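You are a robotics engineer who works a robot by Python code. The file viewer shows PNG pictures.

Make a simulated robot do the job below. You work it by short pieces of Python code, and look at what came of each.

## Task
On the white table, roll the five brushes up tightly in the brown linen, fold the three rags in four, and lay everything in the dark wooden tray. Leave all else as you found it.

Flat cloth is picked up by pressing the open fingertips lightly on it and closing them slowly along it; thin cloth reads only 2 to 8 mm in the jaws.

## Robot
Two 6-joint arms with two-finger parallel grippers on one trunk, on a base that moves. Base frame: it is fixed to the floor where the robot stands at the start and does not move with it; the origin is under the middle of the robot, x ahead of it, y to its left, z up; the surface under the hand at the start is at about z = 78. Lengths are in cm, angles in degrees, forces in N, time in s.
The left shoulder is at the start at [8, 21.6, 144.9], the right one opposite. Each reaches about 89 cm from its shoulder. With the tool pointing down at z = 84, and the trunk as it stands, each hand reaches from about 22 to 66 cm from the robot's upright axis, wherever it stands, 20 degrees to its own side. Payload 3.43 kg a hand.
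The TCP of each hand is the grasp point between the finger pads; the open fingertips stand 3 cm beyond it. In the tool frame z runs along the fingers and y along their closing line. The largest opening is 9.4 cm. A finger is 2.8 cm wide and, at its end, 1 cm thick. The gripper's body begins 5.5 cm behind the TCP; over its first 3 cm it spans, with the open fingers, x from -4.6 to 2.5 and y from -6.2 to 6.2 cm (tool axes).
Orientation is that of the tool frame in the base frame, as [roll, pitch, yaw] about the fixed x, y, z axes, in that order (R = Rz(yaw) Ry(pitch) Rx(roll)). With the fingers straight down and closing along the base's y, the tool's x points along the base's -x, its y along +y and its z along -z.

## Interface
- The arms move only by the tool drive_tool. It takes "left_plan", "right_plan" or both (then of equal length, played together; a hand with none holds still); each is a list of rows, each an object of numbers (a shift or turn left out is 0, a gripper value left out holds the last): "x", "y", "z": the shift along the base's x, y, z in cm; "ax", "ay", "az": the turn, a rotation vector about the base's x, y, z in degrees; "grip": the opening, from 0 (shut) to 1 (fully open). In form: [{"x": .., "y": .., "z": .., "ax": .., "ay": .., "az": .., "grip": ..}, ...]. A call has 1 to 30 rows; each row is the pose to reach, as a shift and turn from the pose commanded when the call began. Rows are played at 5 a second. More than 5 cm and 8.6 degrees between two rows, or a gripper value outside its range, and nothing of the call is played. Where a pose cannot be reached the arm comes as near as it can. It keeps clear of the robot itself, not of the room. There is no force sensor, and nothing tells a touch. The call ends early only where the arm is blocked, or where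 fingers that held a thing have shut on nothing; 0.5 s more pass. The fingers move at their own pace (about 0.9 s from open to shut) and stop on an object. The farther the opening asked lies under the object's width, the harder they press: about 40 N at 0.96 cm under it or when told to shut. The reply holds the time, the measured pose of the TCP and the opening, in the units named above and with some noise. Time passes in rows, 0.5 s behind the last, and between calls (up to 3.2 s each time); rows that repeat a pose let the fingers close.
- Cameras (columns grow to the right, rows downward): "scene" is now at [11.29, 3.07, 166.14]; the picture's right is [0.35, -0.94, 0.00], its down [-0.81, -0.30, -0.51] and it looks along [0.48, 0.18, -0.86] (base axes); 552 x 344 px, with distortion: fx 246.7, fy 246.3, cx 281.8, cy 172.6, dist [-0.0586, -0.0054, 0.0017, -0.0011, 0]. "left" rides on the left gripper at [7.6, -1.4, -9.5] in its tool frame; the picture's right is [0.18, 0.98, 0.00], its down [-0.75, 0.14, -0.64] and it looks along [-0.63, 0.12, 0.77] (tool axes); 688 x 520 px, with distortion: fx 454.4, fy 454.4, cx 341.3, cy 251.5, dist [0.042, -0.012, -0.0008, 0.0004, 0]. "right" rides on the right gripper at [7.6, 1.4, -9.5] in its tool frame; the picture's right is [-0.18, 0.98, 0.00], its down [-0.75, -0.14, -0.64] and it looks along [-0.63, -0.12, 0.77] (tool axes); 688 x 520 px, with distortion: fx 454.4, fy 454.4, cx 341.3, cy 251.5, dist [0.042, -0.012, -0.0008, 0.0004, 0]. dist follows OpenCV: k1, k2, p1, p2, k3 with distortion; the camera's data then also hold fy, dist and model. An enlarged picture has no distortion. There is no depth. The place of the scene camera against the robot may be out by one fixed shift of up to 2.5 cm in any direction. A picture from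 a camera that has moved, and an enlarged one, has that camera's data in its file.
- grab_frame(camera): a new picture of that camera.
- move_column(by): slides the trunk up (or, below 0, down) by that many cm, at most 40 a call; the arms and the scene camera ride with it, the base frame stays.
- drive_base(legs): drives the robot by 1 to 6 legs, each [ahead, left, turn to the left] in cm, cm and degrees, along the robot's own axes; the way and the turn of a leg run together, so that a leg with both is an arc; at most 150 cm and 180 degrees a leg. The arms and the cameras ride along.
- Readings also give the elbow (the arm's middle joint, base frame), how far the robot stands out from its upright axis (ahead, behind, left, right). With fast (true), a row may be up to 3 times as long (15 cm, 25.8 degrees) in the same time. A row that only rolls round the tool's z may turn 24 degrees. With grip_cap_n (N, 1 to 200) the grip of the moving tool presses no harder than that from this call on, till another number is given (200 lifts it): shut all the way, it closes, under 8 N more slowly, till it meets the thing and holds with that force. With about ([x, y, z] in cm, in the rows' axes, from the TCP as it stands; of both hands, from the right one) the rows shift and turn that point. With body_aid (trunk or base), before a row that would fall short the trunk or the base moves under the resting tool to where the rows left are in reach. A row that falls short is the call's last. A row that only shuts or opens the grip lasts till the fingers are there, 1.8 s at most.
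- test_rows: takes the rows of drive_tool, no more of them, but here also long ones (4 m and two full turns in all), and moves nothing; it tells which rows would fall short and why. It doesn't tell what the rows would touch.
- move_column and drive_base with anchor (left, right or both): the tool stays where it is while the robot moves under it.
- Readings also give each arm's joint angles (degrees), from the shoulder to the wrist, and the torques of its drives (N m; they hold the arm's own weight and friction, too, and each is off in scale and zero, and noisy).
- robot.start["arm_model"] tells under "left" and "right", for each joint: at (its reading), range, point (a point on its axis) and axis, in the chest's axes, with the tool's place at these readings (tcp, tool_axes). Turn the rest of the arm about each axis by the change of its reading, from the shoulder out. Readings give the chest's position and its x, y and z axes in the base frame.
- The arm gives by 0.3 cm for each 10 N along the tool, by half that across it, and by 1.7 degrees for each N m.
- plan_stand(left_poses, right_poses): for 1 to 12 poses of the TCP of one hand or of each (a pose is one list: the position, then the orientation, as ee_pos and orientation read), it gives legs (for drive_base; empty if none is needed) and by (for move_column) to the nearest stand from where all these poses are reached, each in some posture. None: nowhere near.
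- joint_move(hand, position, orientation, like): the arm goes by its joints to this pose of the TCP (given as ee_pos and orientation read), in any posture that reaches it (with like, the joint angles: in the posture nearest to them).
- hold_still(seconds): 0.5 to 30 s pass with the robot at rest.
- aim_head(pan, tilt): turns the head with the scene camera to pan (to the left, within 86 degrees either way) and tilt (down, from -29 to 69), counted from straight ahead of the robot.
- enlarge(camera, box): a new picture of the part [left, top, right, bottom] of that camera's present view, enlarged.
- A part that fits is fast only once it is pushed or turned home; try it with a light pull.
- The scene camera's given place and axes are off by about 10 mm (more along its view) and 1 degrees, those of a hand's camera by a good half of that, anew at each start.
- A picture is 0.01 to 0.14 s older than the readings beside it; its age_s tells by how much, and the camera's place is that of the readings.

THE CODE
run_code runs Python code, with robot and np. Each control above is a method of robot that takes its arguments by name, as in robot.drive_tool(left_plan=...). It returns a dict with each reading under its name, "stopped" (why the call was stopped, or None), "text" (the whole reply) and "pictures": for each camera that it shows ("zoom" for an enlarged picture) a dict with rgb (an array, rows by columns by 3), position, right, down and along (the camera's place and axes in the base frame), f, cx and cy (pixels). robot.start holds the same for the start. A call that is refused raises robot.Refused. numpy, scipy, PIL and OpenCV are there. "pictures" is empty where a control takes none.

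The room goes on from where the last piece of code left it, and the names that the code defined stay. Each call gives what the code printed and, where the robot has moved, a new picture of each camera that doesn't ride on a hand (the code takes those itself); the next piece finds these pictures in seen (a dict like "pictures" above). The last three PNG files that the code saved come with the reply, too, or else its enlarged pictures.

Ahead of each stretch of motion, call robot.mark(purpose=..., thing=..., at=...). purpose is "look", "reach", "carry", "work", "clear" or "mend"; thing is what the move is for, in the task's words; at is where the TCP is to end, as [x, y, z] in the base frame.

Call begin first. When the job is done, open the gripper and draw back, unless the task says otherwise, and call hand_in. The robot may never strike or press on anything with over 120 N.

Request:
begin()

```text
The code runs in /workdir/runs/start0.
clock: 0.0
left_ee_pos: [33.8, 43.38, 98.15]
left_orientation: [-180.0, 0.1, 180.0]
left_finger_gap: 9.4
left_joint angles: [40.2, -0.5, 0.0, 115.4, 0.0, -114.8, -40.3]
left_joint torques: [-0.48, 7.8, 0.6, 7.9, 0.02, -0.01, 0.05]
left_elbow: [10.6, 23.7, 108.7]
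right_ee_pos: [53.04, 3.0, 99.31]
right_orientation: [180.0, 0.0, -180.0]
right_finger_gap: 9.4
right_joint angles: [-28.6, 27.1, 0.0, 79.4, 0.0, -106.5, 28.6]
right_joint torques: [0.38, 15.6, -0.84, 6.09, 0.03, -0.05, 0.03]
right_elbow: [25.4, -12.1, 114.4]
trunk travel left (down, up): [-78.1, 5.9]
robot x, y, heading: [-0.28, 0.1, -0.1]
stands out: [58.0, 33.0, 50.0, 31.0]
chest position: [0.03, 0.01, 144.93]
chest axes: [[1.0, 0.0, -0.0002], [0.0, 1.0, -0.0001], [0.0002, 0.0001, 1.0]]
head pan, tilt: [20.3, 59.2]
at 0 s; pictures: scene
```

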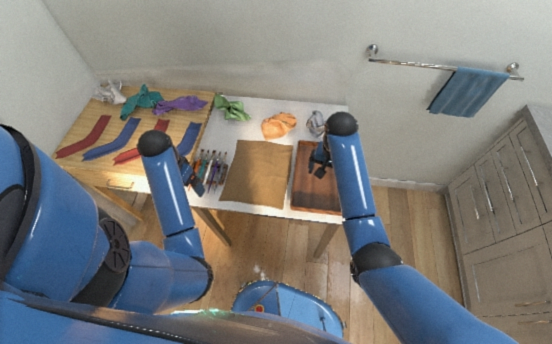

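```python
print(robot.start.keys())
print(robot.start['arm_model'])
p=robot.start['pictures']['scene']
print({k:v for k,v in p.items() if k!='rgb'})
from PIL import Image
import cv2
def save(p,name,scale=1):
    im=Image.fromarray(p['rgb'] if isinstance(p,dict) else p)
    if scale!=1: im=im.resize((int(im.width*scale),int(im.height*scale)),Image.LANCZOS)
    im.save(name)
z=robot.enlarge(camera='scene',box=[170,80,360,230])
print(z['text'])
z0=z['pictures']['zoom']
print({k:v for k,v in z0.items() if k!='rgb'}, z0['rgb'].shape)
save(z0,'z0.png')
l=robot.grab_frame(camera='left'); r=robot.grab_frame(camera='right')
l0=l['pictures']['left']; r0=r['pictures']['right']
print({k:v for k,v in l0.items() if k!='rgb'})
save(l0,'l0.png'); save(r0,'r0.png')
```

```text
dict_keys(['stopped', 'text', 'clock', 'left_ee_pos', 'left_orientation', 'left_finger_gap', 'left_joint angles', 'left_joint torques', 'left_elbow', 'right_ee_pos', 'right_orientation', 'right_finger_gap', 'right_joint angles', 'right_joint torques', 'right_elbow', 'trunk travel left (down, up)', 'robot x, y, heading', 'stands out', 'chest position', 'chest axes', 'head pan, tilt', 'pictures', 'arm_model'])
{'left': {'at': [40.24, -0.52, 0.0, 115.42, 0.02, -114.82, -40.26], 'range': [[-107.0, 107.0], [-66.0, 124.0], [0.0, 0.0], [2.0, 147.0], [-164.0, 164.0], [-115.0, 115.0], [-172.0, 172.0]], 'point': [[7.97, 21.55, 10.21], [7.97, 21.55, 0.02], [7.9, 21.49, -10.85], [10.55, 23.73, -36.25], [18.78, 30.69, -35.33], [33.73, 43.34, -26.23], [33.74, 43.35, -33.23]], 'axis': [[-0.0002, -0.0001, 1.0], [0.646, -0.7634, 0.0001], [0.0, 0.0, 0.0], [0.646, -0.7634, 0.0001], [-0.6923, -0.5859, -0.4212], [0.6459, -0.7635, 0.0004], [-0.0014, -0.0007, 1.0]], 'slides': [False, False, False, False, False, False, False], 'tcp': [33.76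, 43.36, -46.73], 'tool_axes': [[-1.0, 0.0005, -0.0014], [0.0005, 1.0, 0.0007], [0.0014, 0.0007, -1.0]]}, 'right': {'at': [-28.6, 27.08, 0.0, 79.43, 0.02, -106.55, 28.61], 'range': [[-107.0, 107.0], [-66.0, 124.0], [0.0, 0.0], [2.0, 147.0], [-164.0, 164.0], [-115.0, 115.0], [-172.0, 172.0]], 'point': [[7.97, -21.58, 10.21], [7.97, -21.58, 0.02], [12.32, -19.21, -9.66], [25.36, -12.1, -30.56], [34.84, -6.93, -31.22], [53.01, 2.98, -25.08], [53.01, 2.98, -32.08]], 'axis': [[0.0002, 0.0001, -1.0], [0.4787, -0.878, 0.0], [0.0, 0.0, 0.0], [0.4787, -0.878, 0.0], [0.8417, 0.4589, 0.2844], [0.4788, -0.8779, -0.0002], [-0.0004, 0.0, -1.0]], 'slides': [False, False, False, False, False, False, False], 'tcp': [53.0, 2.98, -45.58], 'tool_axes': [[-1.0, 0.0, 0.0004], [0.0, 1.0, 0.0], [-0.0004, 0.0, -1.0]]}}
{'position': array([ 11.29,   3.07, 166.14]), 'right': array([ 0.3466, -0.938 ,  0.    ]), 'down': array([-0.8061, -0.2979, -0.5113]), 'along': array([ 0.4796,  0.1772, -0.8594]), 'f': 246.7, 'cx': 281.8, 'cy': 172.6, 'fy': 246.3, 'dist': array([-0.0586, -0.0054,  0.0017, -0.0011,  0.    ]), 'model': 'radial', 'age_s': 0.029}
2.26 times; it has an f, cx and cy of its own
{'position': array([ 11.29,   3.07, 166.14]), 'right': array([ 0.3466, -0.938 ,  0.    ]), 'down': array([-0.8061, -0.2979, -0.5113]), 'along': array([ 0.4796,  0.1772, -0.8594]), 'f': 558.2, 'cx': 315.1, 'cy': 214.8, 'age_s': 0.029} (347, 552, 3)
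{'position': array([ 26.12,  41.97, 107.61]), 'right': array([-1.842e-01,  9.829e-01, -3.000e-04]), 'down': array([0.7528, 0.1413, 0.6429]), 'along': array([ 0.6319,  0.1182, -0.766 ]), 'f': 454.4, 'cx': 341.3, 'cy': 251.5, 'fy': 454.4, 'dist': array([ 0.042 , -0.012 , -0.0008,  0.0004,  0.    ]), 'model': 'radial', 'age_s': 0.047}
at 0 s; pictures: z0.png, l0.png, r0.png
```

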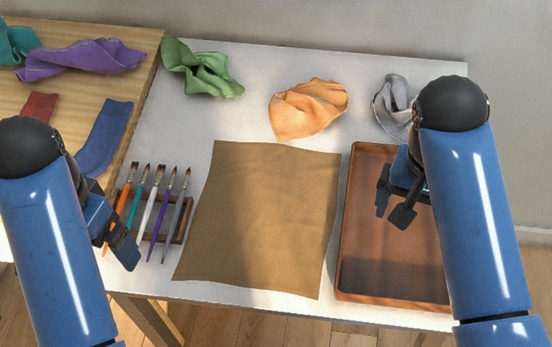

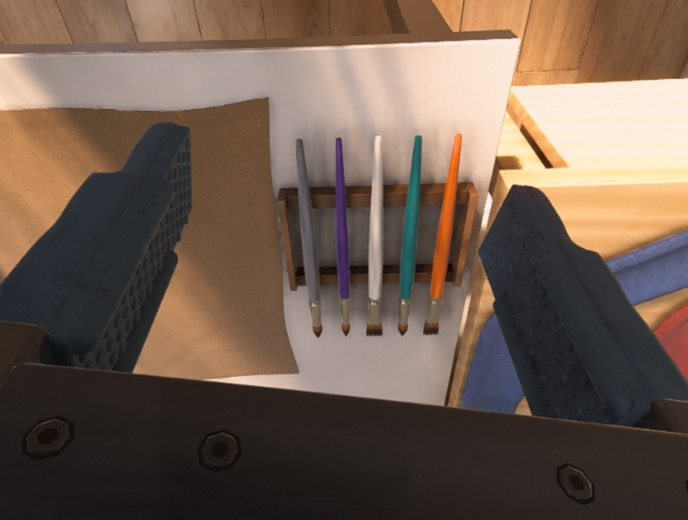

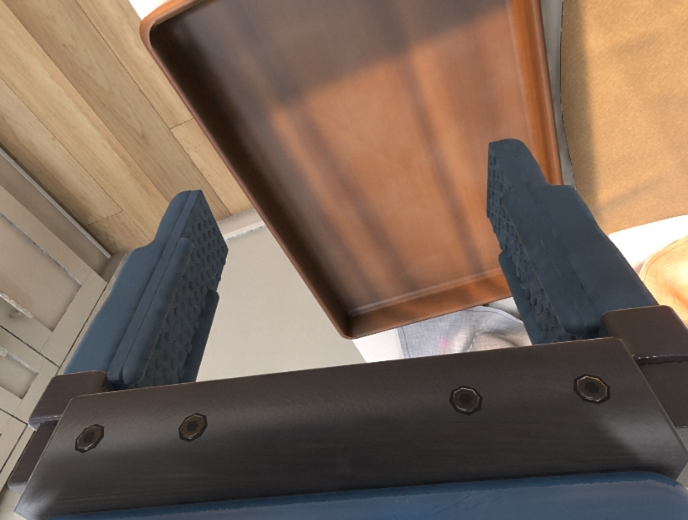

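```python
def zoom(cam,box,name=None,scale=1):
    z=robot.enlarge(camera=cam,box=box)['pictures']['zoom']
    if name: save(z,name,scale)
    return z
za=zoom('scene',[200,85,292,143],'za.png',2)
zb=zoom('scene',[250,95,342,153],'zb.png',2)
zc=zoom('scene',[180,135,310,216],'zc.png',2)
print(za['f'],za['rgb'].shape)
```

```text
1438.3 (347, 552, 3)
at 0 s; pictures: za.png, zb.png, zc.png
```

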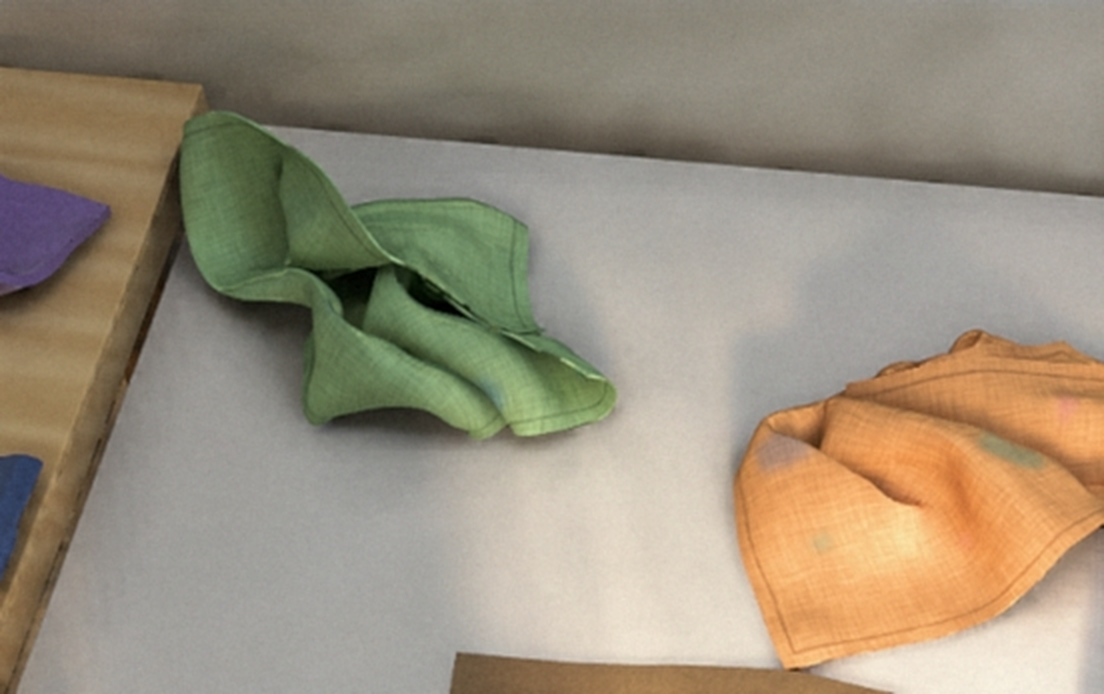

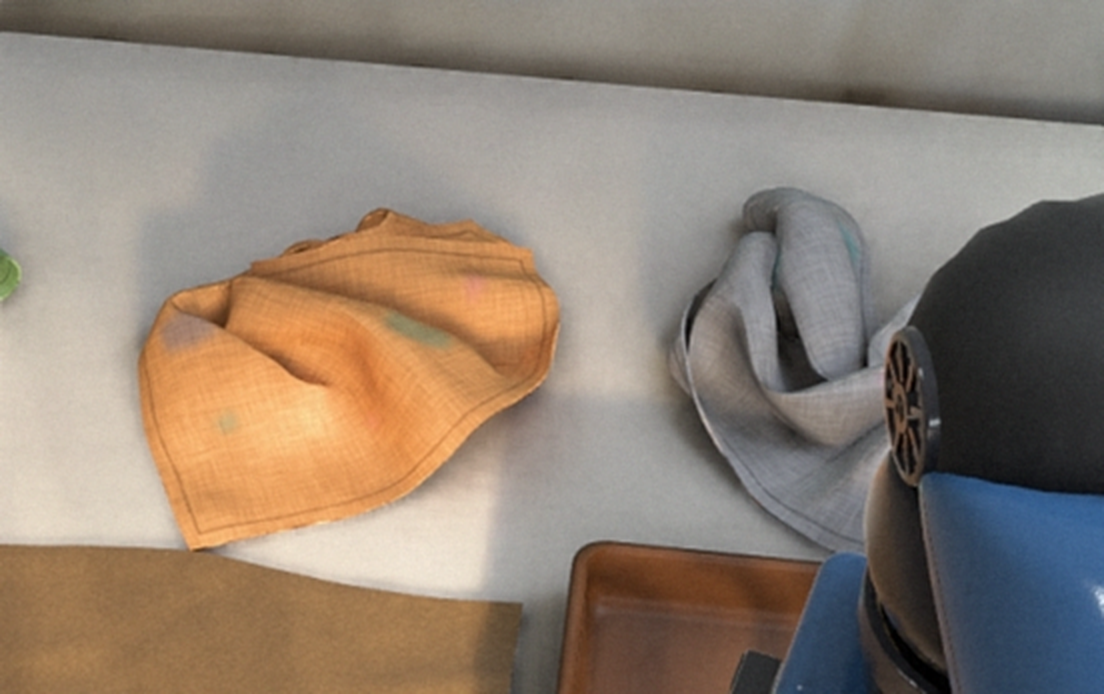

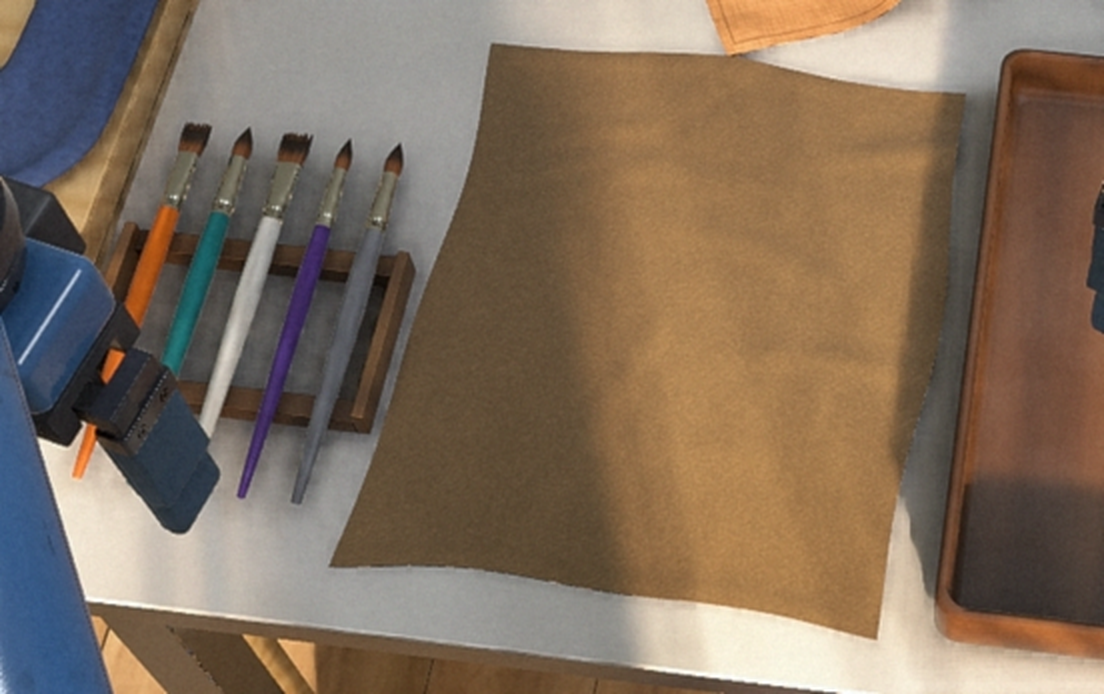

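```python
from scipy.spatial.transform import Rotation as Rot
np.set_printoptions(precision=2,suppress=True,linewidth=150)
def camK(p):
    K=np.array([[p['f'],0,p['cx']],[0,p.get('fy',p['f']),p['cy']],[0,0,1.]])
    d=np.array(p.get('dist',np.zeros(5)),float)
    R=np.array([p['right'],p['down'],p['along']],float)
    return K,d,R,np.array(p['position'],float)
def ray(p,u,v):
    K,d,R,c=camK(p)
    n=cv2.undistortPoints(np.array([[[u,v]]],float),K,d)[0,0]
    w=R.T@np.array([n[0],n[1],1.]); return c,w/np.linalg.norm(w)
def onz(p,u,v,z):
    c,w=ray(p,u,v); return c+w*(z-c[2])/w[2]
def proj(p,P):
    K,d,R,c=camK(p); P=np.array(P,float).reshape(-1,3)
    Q=(P-c)@R.T
    x=Q[:,0]/Q[:,2]; y=Q[:,1]/Q[:,2]; r2=x*x+y*y
    k=1+d[0]*r2+d[1]*r2*r2+d[4]*r2**3
    xd=x*k+2*d[2]*x*y+d[3]*(r2+2*x*x); yd=y*k+d[2]*(r2+2*y*y)+2*d[3]*x*y
    uv=np.stack([K[0,0]*xd+K[0,2],K[1,1]*yd+K[1,2]],1)
    uv[(Q[:,2]<=0)|(r2>3.5)]=-1e4
    return uv
def tri(obs):
    A=np.zeros((3,3)); b=np.zeros(3); rs=[]
    for p,u,v in obs:
        c,w=ray(p,u,v); M=np.eye(3)-np.outer(w,w); A+=M; b+=M@c; rs.append((c,M))
    X=np.linalg.solve(A,b)
    return X,[round(float(np.linalg.norm(M@(X-c))),2) for c,M in rs]
def topview(p,x0,x1,y0,y1,z,s=10,grid=5,name=None):
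    # image up = +x, left=+y
    H=int((x1-x0)*s); W=int((y1-y0)*s)
    xs=x1-(np.arange(H)+.5)/s; ys=y1-(np.arange(W)+.5)/s
    X,Y=np.meshgrid(xs,ys,indexing='ij')
    uv=proj(p,np.stack([X,Y,np.full_like(X,z)],-1).reshape(-1,3)).reshape(H,W,2).astype(np.float32)
    im=cv2.remap(p['rgb'],uv[...,0],uv[...,1],cv2.INTER_CUBIC)
    if grid:
        ov=im.copy()
        for x in np.arange(np.ceil(x0/grid)*grid,x1,grid):
            r=int((x1-x)*s); cv2.line(ov,(0,r),(W,r),(0,255,255),1)
        for y in np.arange(np.ceil(y0/grid)*grid,y1,grid):
            c=int((y1-y)*s); cv2.line(ov,(c,0),(c,H),(0,255,255),1)
        im=cv2.addWeighted(ov,.25,im,.75,0)
        for x in np.arange(np.ceil(x0/grid)*grid,x1,grid):
            cv2.putText(im,'%g'%x,(2,int((x1-x)*s)-2),0,.4,(255,0,0),1)
        for y in np.arange(np.ceil(y0/grid)*grid,y1,grid):
            cv2.putText(im,'%g'%y,(int((y1-y)*s)+2,H-4),0,.4,(255,0,0),1)
    if name: Image.fromarray(im).save(name)
    return im
topview(z0,15,105,-25,75,78,s=10,name='t0.png')
topview(l0,15,105,-25,75,78,s=10,name='t1.png')
topview(r0,15,105,-25,75,78,s=10,name='t2.png')
# linen corners
print(tri([(zc,331/2,566/2),(l0,269,98)]))
print(tri([(zc,492/2,44/2),(l0,299,373)]))
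print(tri([(zc,297/2,502/2),(l0,299,139)]))
print(tri([(zc,241/2,497/2),(l0,338,138)]))
print(tri([(zc,400/2,144/2),(l0,319,338)]))
```

```text
(array([38.9 , 39.53, 78.4 ]), [0.59, 0.59])
(array([69.66, 45.69, 77.65]), [0.59, 0.59])
(array([40.82, 41.91, 79.6 ]), [0.62, 0.62])
(array([40.2 , 44.46, 79.62]), [0.57, 0.57])
(array([61.12, 46.61, 79.31]), [0.48, 0.48])
at 0 s; pictures: t0.png, t1.png, t2.png
```

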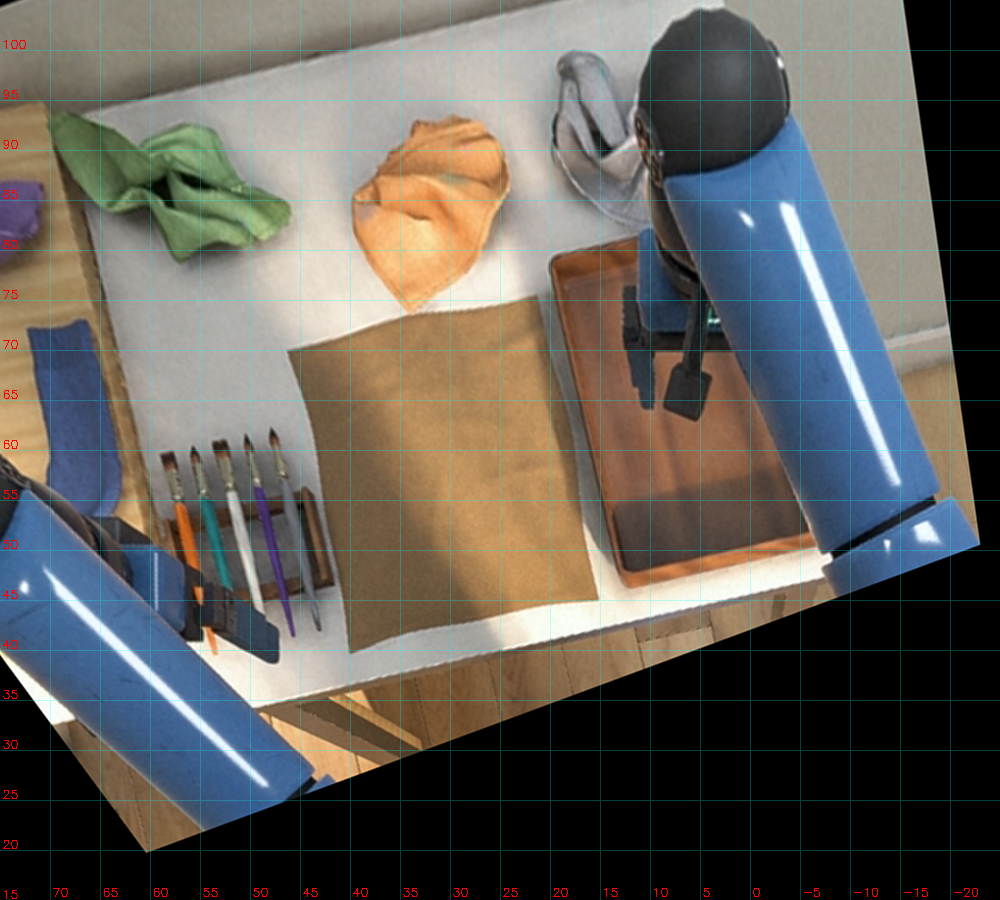

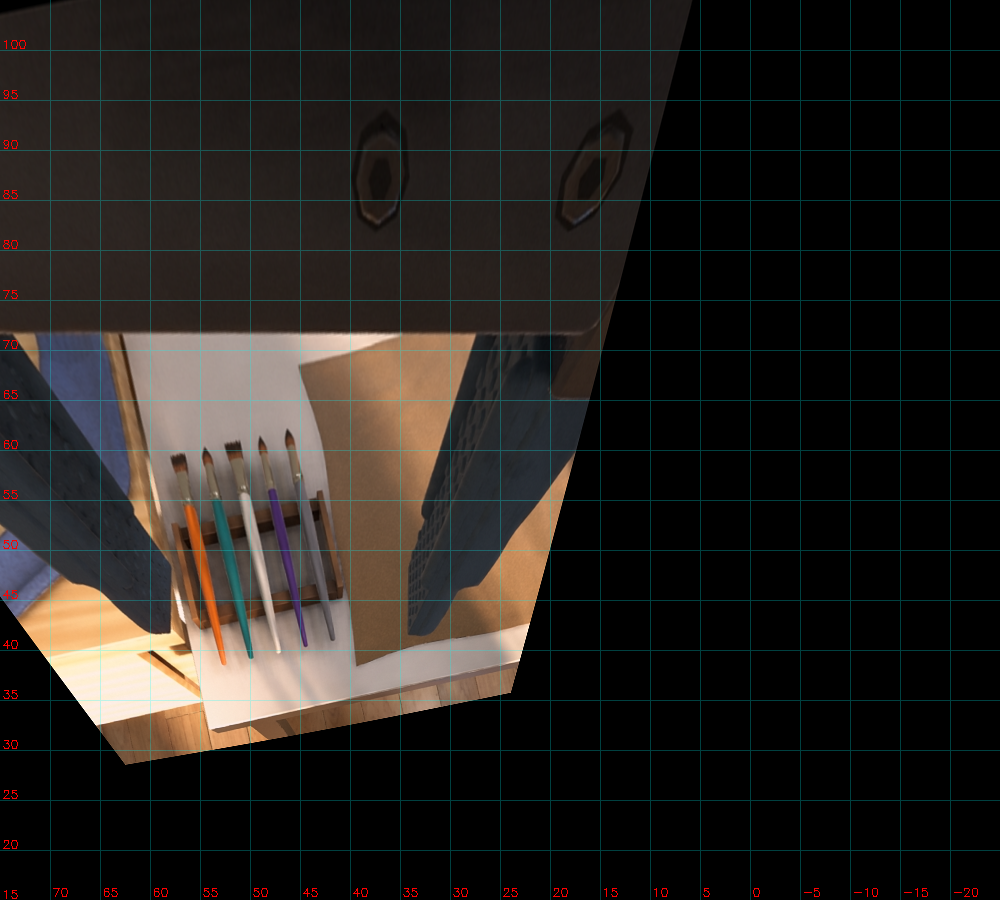

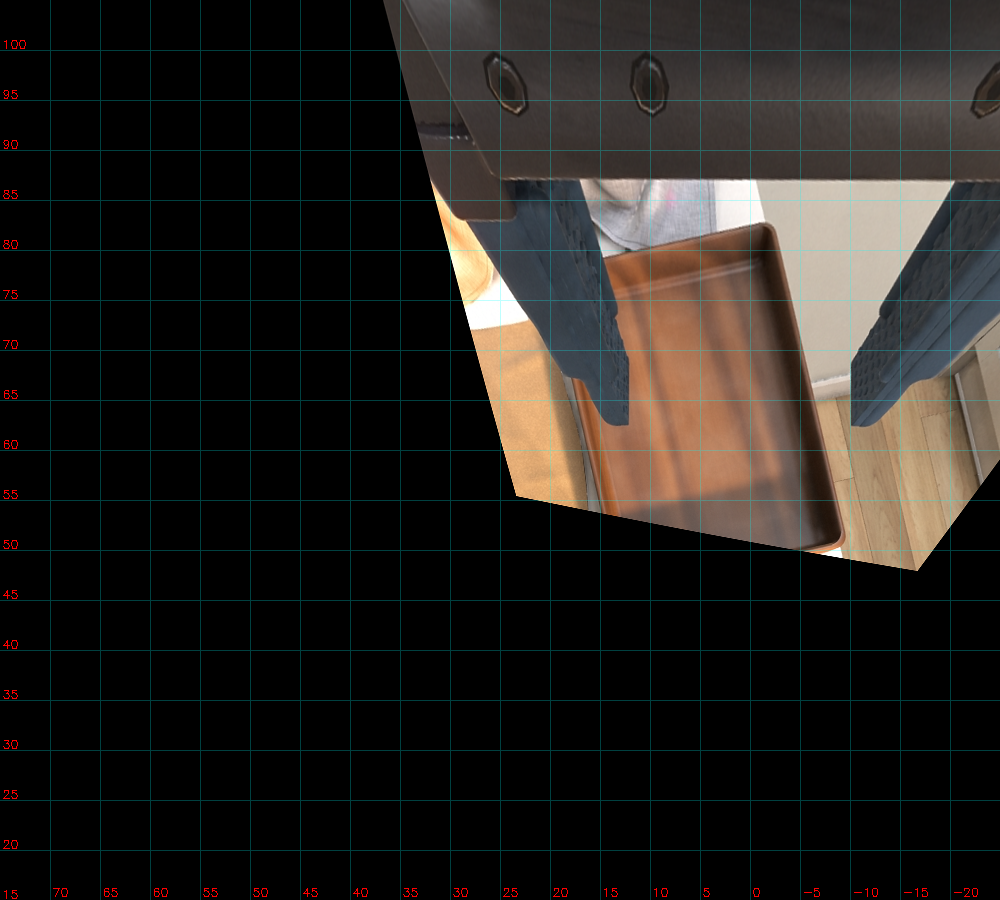

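```python
s0=robot.grab_frame(camera='scene')['pictures']['scene']
save(s0,'s0.png',2)
zd=zoom('scene',[170,185,400,329],'zd.png',2)
ze=zoom('left',[250,110,510,350],'ze.png',1.5)
```

```text
at 0 s; pictures: s0.png, zd.png, ze.png
```

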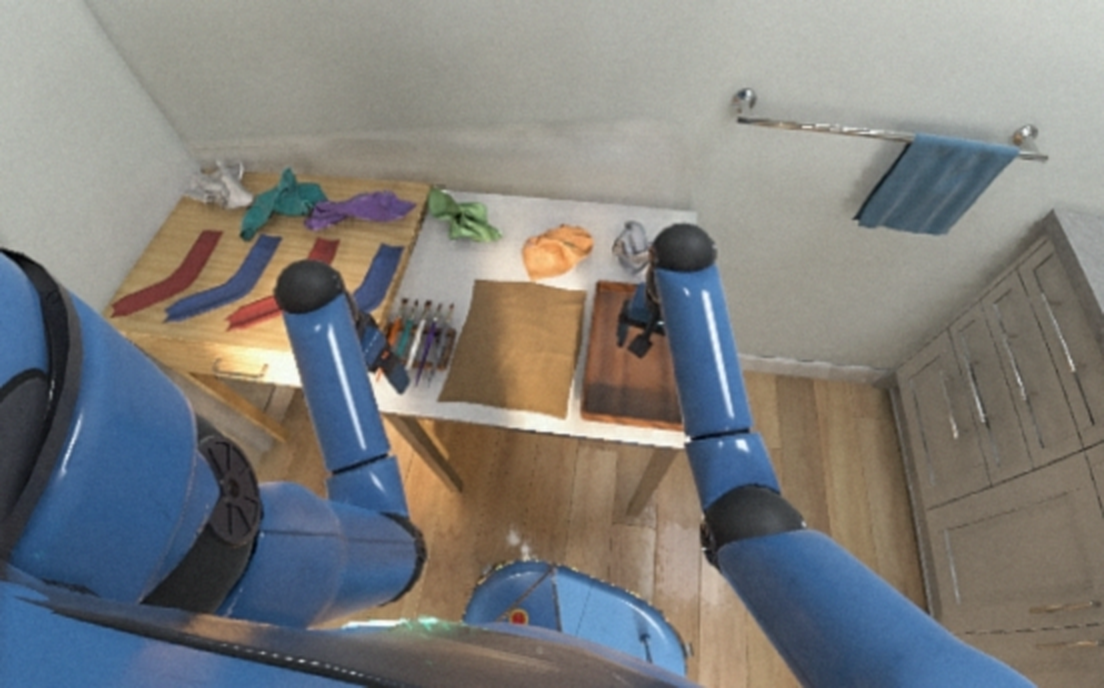

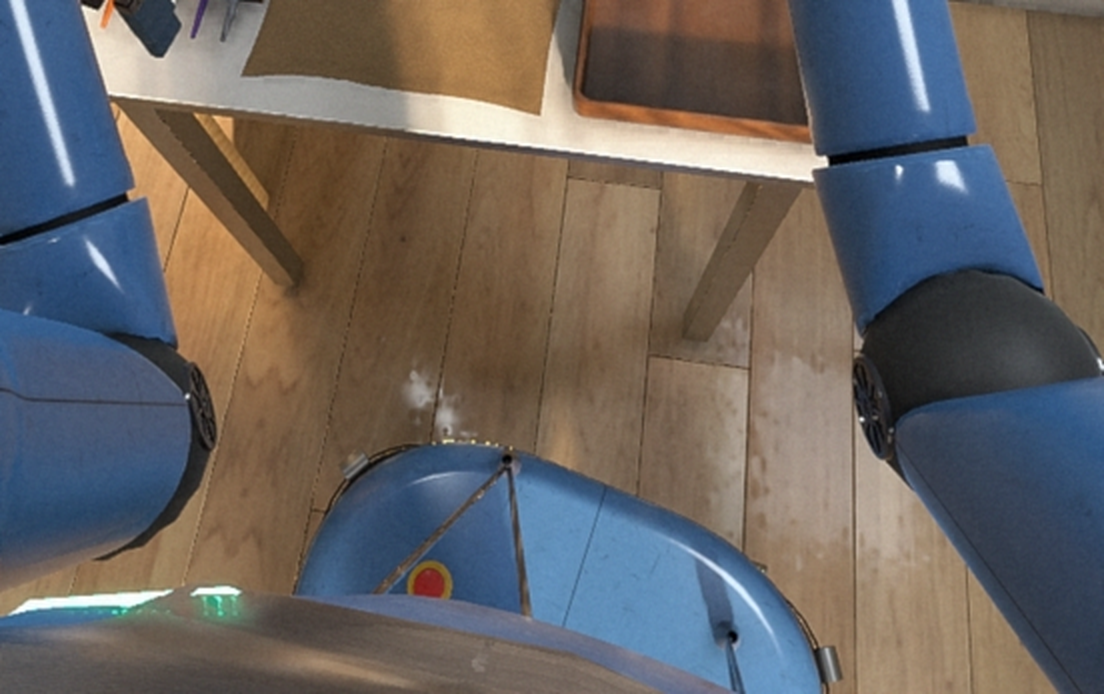

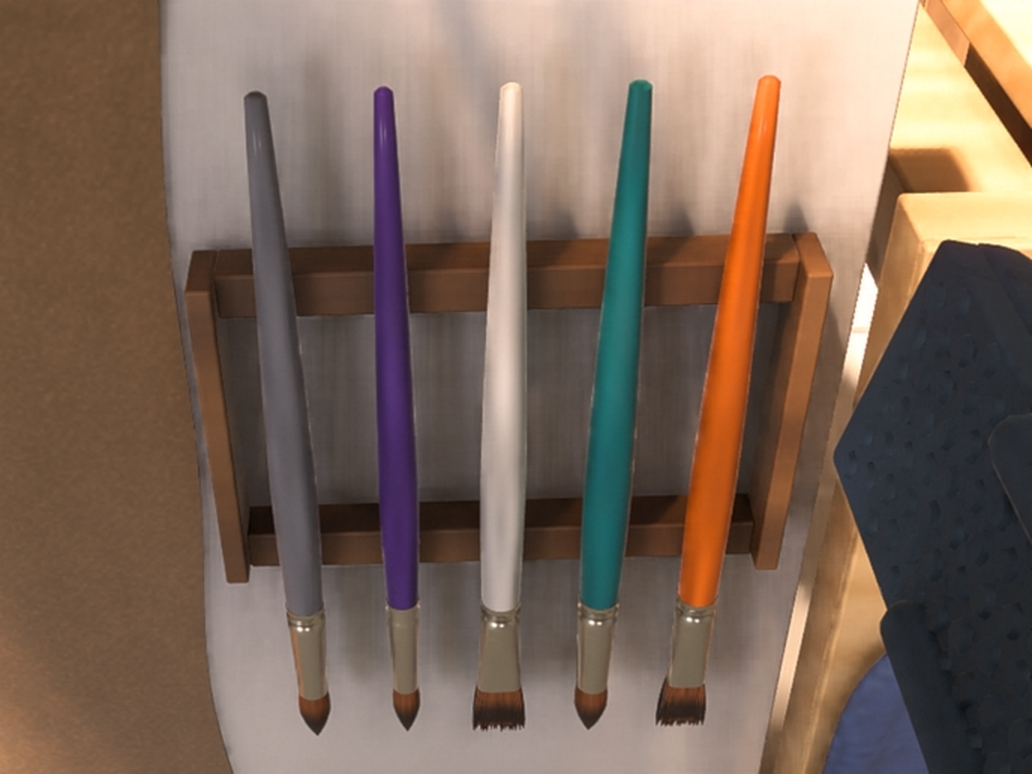

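```python
for nm,(u,v) in dict(legL=(294,287),legL2=(280,284),legR=(686,338),legR2=(706,340)).items(): print(nm,onz(zd,u/2,v/2,0))
for (u,v) in [(440,445),(600,483),(760,570),(350,470),(830,660),(300,580)]: print(onz(zd,u/2,v/2,12),onz(zd,u/2,v/2,25))
# table edge from left cam
a=onz(l0,520,38,78); b=onz(l0,5,54,78); print(a,b,np.degrees(np.arctan2(b[0]-a[0],a[1]-b[1])))
a=onz(zd,110/2,92/2,78); b=onz(zd,812/2,176/2,78); print(a,b,np.degrees(np.arctan2(b[0]-a[0],a[1]-b[1])))
AM=robot.start['arm_model']
def fk(hand,q,allpts=False):
    m=AM[hand]; T=np.eye(4); pts=[]; axes=[]
    for i in range(7):
        p=np.array(m['point'][i]); a=np.array(m['axis'][i],float)
        pts.append(T[:3,:3]@p+T[:3,3]); axes.append(T[:3,:3]@a)
        if i==2: continue
        a/=np.linalg.norm(a)
        R=Rot.from_rotvec(a*np.radians(q[i]-m['at'][i])).as_matrix()
        D=np.eye(4); D[:3,:3]=R; D[:3,3]=p-R@p; T=T@D
    P=T[:3,:3]@np.array(m['tcp'])+T[:3,3]
    R0=Rot.from_matrix(np.array(m['tool_axes']).T).as_matrix()
    R=T[:3,:3]@R0
    return (P,R,np.array(pts),np.array(axes)) if allpts else (P,R)
def ik(hand,P,R,q0,it=60):
    q=np.array(q0,float); rg=np.array(AM[hand]['range'])
    for k in range(it):
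        p,r,pts,ax=fk(hand,q,True)
        e=np.r_[P-p,20*Rot.from_matrix(R@r.T).as_rotvec()]
        if np.linalg.norm(e)<.01: break
        J=np.array([np.r_[np.cross(ax[i],p-pts[i]),20*ax[i]] for i in range(7)]).T
        dq=np.degrees(J.T@np.linalg.solve(J@J.T+.3*np.eye(6),e))
        s=np.abs(dq).max(); 
        if s>15: dq*=15/s
        q=np.clip(q+dq,rg[:,0],rg[:,1])
    return q,np.linalg.norm(e)
for h in ['left','right']:
    print(fk(h,[0,0,0,0,0,0,0],True)[2], fk(h,[0]*7))
```

```text
legL [37.73 49.8   0.  ]
legL2 [37.42 51.89  0.  ]
legR [50.52 -5.28  0.  ]
legR2 [51.24 -8.    0.  ]
[24.61 20.55 12.  ] [23.48 19.08 25.  ]
[27.46  0.4  12.  ] [26.1   0.62 25.  ]
[ 25.16 -20.45  12.  ] [ 23.99 -18.46  25.  ]
[18.11 29.91 12.  ] [17.54 27.64 25.  ]
[ 19.13 -30.26  12.  ] [ 18.47 -27.45  25.  ]
[ 5.26 30.42 12.  ] [ 5.76 28.11 25.  ]
[32.03 54.04 78.  ] [38.84 23.36 78.  ] 12.511296872292968
[34.48 49.55 78.  ] [47.71 -7.33 78.  ] 13.098045006272788
[[  7.97  21.55  10.21]
 [  7.97  21.55   0.02]
 [  7.98  21.55 -10.85]
 [ 11.68  21.55 -36.22]
 [  7.97  21.55 -46.38]
 [  7.98  21.55 -67.98]
 [  7.98  21.56 -74.98]] (array([  7.99,  21.56, -88.48]), array([[-1.,  0.,  0.],
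       [ 0.,  1.,  0.],
       [-0.,  0., -1.]]))
[[  7.97 -21.58  10.21]
 [  7.97 -21.58   0.02]
 [  7.97 -21.58 -10.85]
 [ 11.68 -21.58 -36.22]
 [  7.98 -21.57 -46.39]
 [  7.99 -21.57 -67.98]
 [  7.99 -21.57 -74.98]] (array([  7.99, -21.57, -88.48]), array([[-1., -0.,  0.],
       [-0.,  1.,  0.],
       [-0.,  0., -1.]]))
at 0 s; pictures: none, as the robot has not moved
```

```python
TH=12.5
RT=Rot.from_euler('z',TH,degrees=True).as_matrix()   # table->base
def T2B(p): return RT@np.array(p,float)
def B2T(p): return RT.T@np.array(p,float)
R0=np.diag([-1.,1,-1])
def ori(yaw=0,pitch=0,roll=0):
    return (Rot.from_euler('y',-pitch,degrees=True)*Rot.from_euler('x',roll,degrees=True)*Rot.from_euler('z',yaw,degrees=True)).as_matrix()@R0
def tc(p):
    q=dict(p)
    for k in ['position','right','down','along']: q[k]=B2T(p[k])
    return q
def reach(hand,P,R,stand,q0=None):
    s=1 if hand=='left' else -1
    q0=q0 if q0 is not None else [0,25,0,70,0,-90,0]
    return ik(hand,np.array(P,float)-np.array(stand,float),R,q0)
for zc_ in [128,134,140]:
    st=(18.5,17.5,zc_); print('chest',zc_)
    for nm,h,P,R in [('pick','left',(60,40,82),ori()),('lift','left',(60,40,92),ori()),('place','left',(69,17.5,82),ori(-90)),('placeup','left',(66,20,92),ori(-90)),
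       ('edgeL','left',(77,24.5,81),ori(-90)),('edgeR','right',(77,10.5,81),ori(90)),
       ('r-35','left',(69.3,23.5,82),ori(-90,-35)),('r-35n','left',(56,23.5,82),ori(-90,-35)),('r60','left',(62,23.5,82.5),ori(-90,60)),('r60n','left',(50,23.5,82.5),ori(-90,60)),
       ('rag','left',(90,35,82),ori(0,30)),('fold','left',(50,28,81),ori(0,0)),('hang','left',(60,28,112),ori(0,45))]:
        q,e=reach(h,P,R,st); pts=fk(h,q,True)[2]+st
        print(' ',nm,q.round(0),round(e,1),'elbow',pts[3].round(0),'wrist',pts[5].round(0))
```

```text
chest 128
  pick [   2.   -0.    0.  117.    0. -115.   -2.] 0.6 elbow [30. 39. 92.] wrist [ 60.  40. 103.]
  lift [   2.    9.    0.  130.    0. -115.   -2.] 11.8 elbow [36. 39. 93.] wrist [ 60.  40. 114.]
  place [ -27.   21.    0.   88.    0. -109.  -63.] 0.0 elbow [41. 32. 96.] wrist [ 69.  17. 103.]
  placeup [ -26.   22.    0.  108.    0. -115.  -64.] 7.3 elbow [42. 32. 96.] wrist [ 66.  20. 113.]
  edgeL [ -16.   29.    0.   74.    0. -103.  -74.] 0.0 elbow [46. 33. 98.] wrist [ 77.  24. 102.]
  edgeR [ -16.   29.    0.   74.    0. -103.  -74.] 0.0 elbow [46.  2. 98.] wrist [ 77.  11. 102.]
  r-35 [ -16.   38.    0.   55.   11. -115.  -70.] 5.3 elbow [ 51.  32. 102.] wrist [81. 24. 99.]
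  r-35n [ -20.   16.    0.   93.   18. -115.  -59.] 12.7 elbow [39. 34. 94.] wrist [ 68.  24. 101.]
  r60 [-41. -19.   0. 116. -45. -54. -36.] 0.0 elbow [20. 45. 93.] wrist [44. 24. 93.]
  r60n [-70. -31.   0. 123. -58. -74. -13.] 0.0 elbow [21. 53. 95.] wrist [32. 24. 93.]
  rag [ -4.  30.   0.  68.  -2. -69.   5.] 0.0 elbow [48. 37. 99.] wrist [ 80.  35. 100.]
  fold [ -25.  -13.    0.  127.    0. -114.   25.] 0.0 elbow [22. 41. 92.] wrist [ 50.  28. 102.]
  hang [ -31.   19.    0.  147.  -28. -115.    4.] 6.8 elbow [40. 31. 95.] wrist [ 49.  26. 125.]
chest 134
  pick [   2.   -3.    0.  108.    0. -105.   -2.] 0.0 elbow [28. 39. 98.] wrist [ 60.  40. 102.]
  lift [   2.    2.    0.  122.    0. -115.   -2.] 4.6 elbow [32. 39. 98.] wrist [ 60.  40. 113.]
  place [-27.  20.   0.  79.   0. -99. -63.] 0.0 elbow [ 41.  32. 101.] wrist [ 69.  17. 103.]
  placeup [ -26.   17.    0.  102.    0. -115.  -64.] 1.9 elbow [ 39.  33. 100.] wrist [ 66.  20. 113.]
  edgeL [-16.  29.   0.  63.   0. -92. -74.] 0.0 elbow [ 46.  33. 104.] wrist [ 77.  24. 102.]
  edgeR [-16.  29.   0.  63.   0. -92. -74.] 0.0 elbow [ 46.   2. 104.] wrist [ 77.  11. 102.]
  r-35 [ -16.   41.    0.   37.   10. -112.  -73.] 0.0 elbow [ 52.  32. 109.] wrist [81. 23. 99.]
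  r-35n [ -20.   14.    0.   82.   15. -115.  -64.] 6.5 elbow [ 38.  35. 100.] wrist [68. 24. 99.]
  r60 [-41. -18.   0. 105. -51. -47. -26.] 0.0 elbow [21. 44. 98.] wrist [44. 24. 93.]
  r60n [-70. -29.   0. 112. -61. -69.  -4.] 0.0 elbow [ 21.  53. 101.] wrist [32. 24. 93.]
  rag [ -4.  31.   0.  56.  -3. -57.   5.] 0.0 elbow [ 48.  37. 105.] wrist [ 80.  35. 100.]
  fold [ -25.  -15.    0.  118.    0. -103.   25.] 0.0 elbow [21. 42. 98.] wrist [ 50.  28. 102.]
  hang [ -30.    5.    0.  147.  -23. -115.   12.] 4.1 elbow [32. 36. 98.] wrist [ 48.  27. 124.]
chest 140
  pick [  2.  -3.   0.  98.   0. -95.  -2.] 0.0 elbow [ 28.  39. 104.] wrist [ 60.  40. 103.]
  lift [   2.   -1.    0.  114.    0. -113.   -2.] 0.0 elbow [ 29.  39. 104.] wrist [ 60.  40. 112.]
  place [-27.  20.   0.  68.   0. -88. -63.] 0.0 elbow [ 41.  32. 107.] wrist [ 69.  17. 103.]
  placeup [ -26.   14.    0.   94.    0. -109.  -64.] 0.0 elbow [ 38.  34. 106.] wrist [ 66.  20. 113.]
  edgeL [-16.  31.   0.  48.   0. -79. -74.] 0.0 elbow [ 48.  33. 111.] wrist [ 77.  24. 102.]
  edgeR [-16.  31.   0.  48.   0. -79. -74.] 0.0 elbow [ 48.   2. 111.] wrist [ 77.  11. 102.]
  r-35 [-16.  50.   0.   9.   9. -92. -76.] 1.9 elbow [ 55.  31. 119.] wrist [ 80.  24. 100.]
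  r-35n [ -21.   15.    0.   69.   13. -115.  -67.] 0.7 elbow [ 39.  34. 106.] wrist [68. 23. 99.]
  r60 [-41. -16.   0.  92. -60. -41. -13.] 0.0 elbow [ 22.  43. 104.] wrist [44. 24. 93.]
  r60n [-70. -26.   0.  99. -65. -64.   6.] 0.0 elbow [ 22.  51. 106.] wrist [32. 24. 93.]
  rag [ -4.  36.   0.  37.  -3. -43.   6.] 0.0 elbow [ 51.  37. 113.] wrist [ 80.  35. 100.]
  fold [-25. -15.   0. 107.   0. -92.  25.] 0.0 elbow [ 21.  42. 104.] wrist [ 50.  28. 102.]
  hang [ -30.   -6.    0.  147.  -21. -101.   18.] 1.2 elbow [ 26.  39. 104.] wrist [ 46.  28. 126.]
at 0 s; pictures: none, as the robot has not moved
```

```python
S={'last':robot.start}
def upd(r):
    S['last']=r; return r
def meas(h,r=None):
    r=r or S['last']
    return B2T(r[h+'_ee_pos']), RT.T@Rot.from_euler('xyz',r[h+'_orientation'],degrees=True).as_matrix()
CMD={}
def sync():
    for h in ['left','right']: CMD[h]=meas(h)
def stat(r=None):
    r=r or S['last']
    for h in ['left','right']:
        P,R=meas(h,r)
        print(h,P,'zax',R[:,2],'xax',R[:,0],'gap',r[h+'_finger_gap'],'q',np.round(r[h+'_joint angles']).astype(int),'tq',r[h+'_joint torques'])
    print('t',r['clock'],'stopped',r['stopped'],'chest',B2T(r['chest position']),r['robot x, y, heading'])
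def mark(purpose,thing,at): robot.mark(purpose=purpose,thing=thing,at=[round(float(x),1) for x in T2B(at)])
PICS={'l0':tc(l0),'r0':tc(r0),'s0':tc(s0),'z0':tc(z0),'za':tc(za),'zb':tc(zb),'zc':tc(zc),'ze':tc(ze)}
x,y,hd=robot.start['robot x, y, heading']
tgt=T2B([18.5,17.5,0]); d=Rot.from_euler('z',-hd,degrees=True).apply([tgt[0]-x,tgt[1]-y,0])
print(d,TH-hd)
mark('reach','brushes',(52.6,60.8,93))
r=upd(robot.drive_base(legs=[[float(d[0]),float(d[1]),float(TH-hd)]])); print(r['text'])
r=upd(robot.move_column(by=-5))
r=upd(robot.aim_head(pan=0,tilt=60)); stat(); print(r['pictures'].keys())
```

```text
[14.52 21.01  0.  ] 12.6
clock: 2.5
left_ee_pos: [35.83, 72.13, 98.07]
left_orientation: [-180.0, 0.0, -167.5]
left_finger_gap: 9.4
left_joint angles: [40.3, -0.5, 0.0, 115.4, 0.0, -114.8, -40.3]
left_joint torques: [-0.33, 7.91, 0.27, 7.87, 0.04, -0.14, 0.02]
left_elbow: [17.4, 47.8, 108.7]
right_ee_pos: [63.41, 36.91, 99.26]
right_orientation: [-179.9, -0.1, -167.4]
right_finger_gap: 9.4
right_joint angles: [-28.6, 27.1, 0.0, 79.4, 0.0, -106.5, 28.6]
right_joint torques: [0.1, 15.51, -0.84, 6.31, -0.04, -0.13, 0.07]
right_elbow: [39.7, 16.1, 114.4]
trunk travel left (down, up): [-78.1, 5.9]
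robot x, y, heading: [12.11, 22.29, 12.7]
stands out: [58.0, 41.0, 50.0, 34.0]
chest position: [12.33, 22.49, 144.92]
chest axes: [[0.976, 0.2178, -0.0008], [-0.2178, 0.976, -0.0012], [0.0006, 0.0013, 1.0]]
head pan, tilt: [20.3, 59.2]
left [50.51 62.53 93.16] zax [-0. -0. -1.] xax [-1.  0.  0.] gap 9.4 q [  40    0    0  115    0 -115  -40] tq [-0.44, 7.81, 0.17, 7.92, 0.05, 0.0, 0.03]
right [69.82 22.17 94.31] zax [-0. -0. -1.] xax [-1. -0.  0.] gap 9.4 q [ -29   27    0   79    0 -106   29] tq [0.43, 15.55, -0.82, 6.09, 0.02, -0.05, 0.01]
t 5.0 stopped None chest [ 16.8   19.12 139.93] [12.09, 22.26, 12.7]
dict_keys([])
at 5 s; pictures: scene
```

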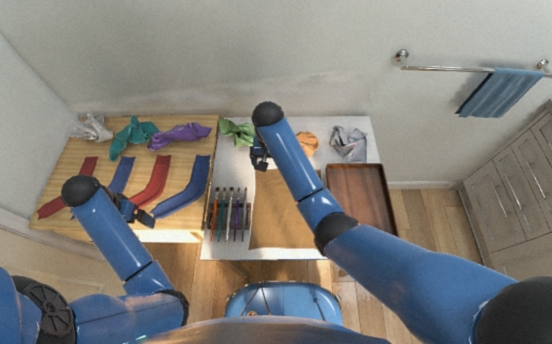

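```python
def grab(cam,key=None,name=None,scale=1):
    r=robot.grab_frame(camera=cam); p=tc(r['pictures'][cam]); p['cam']=cam
    if key: PICS[key]=p
    if name: save(p,name,scale)
    return p
def zoomT(cam,box,key=None,name=None,scale=1):
    p=tc(robot.enlarge(camera=cam,box=[int(b) for b in box])['pictures']['zoom']); p['cam']=cam
    if key: PICS[key]=p
    if name: save(p,name,scale)
    return p
s1=grab('scene','s1')
z1=zoomT('scene',[190,105,410,270],'z1','z1.png',2)
l1=grab('left','l1','l1.png',1.5); r1=grab('right','r1','r1.png',1.5)
print({k:v for k,v in s1.items() if k!='rgb'}, z1['rgb'].shape)
```

```text
{'position': array([ 28.46,  19.12, 161.03]), 'right': array([-0., -1.,  0.]), 'down': array([-0.87,  0.  , -0.5 ]), 'along': array([ 0.5 , -0.  , -0.87]), 'f': 246.7, 'cx': 281.8, 'cy': 172.6, 'fy': 246.3, 'dist': array([-0.06, -0.01,  0.  , -0.  ,  0.  ]), 'model': 'radial', 'age_s': 0.037, 'cam': 'scene'} (347, 552, 3)
at 5 s; pictures: z1.png, l1.png, r1.png
```

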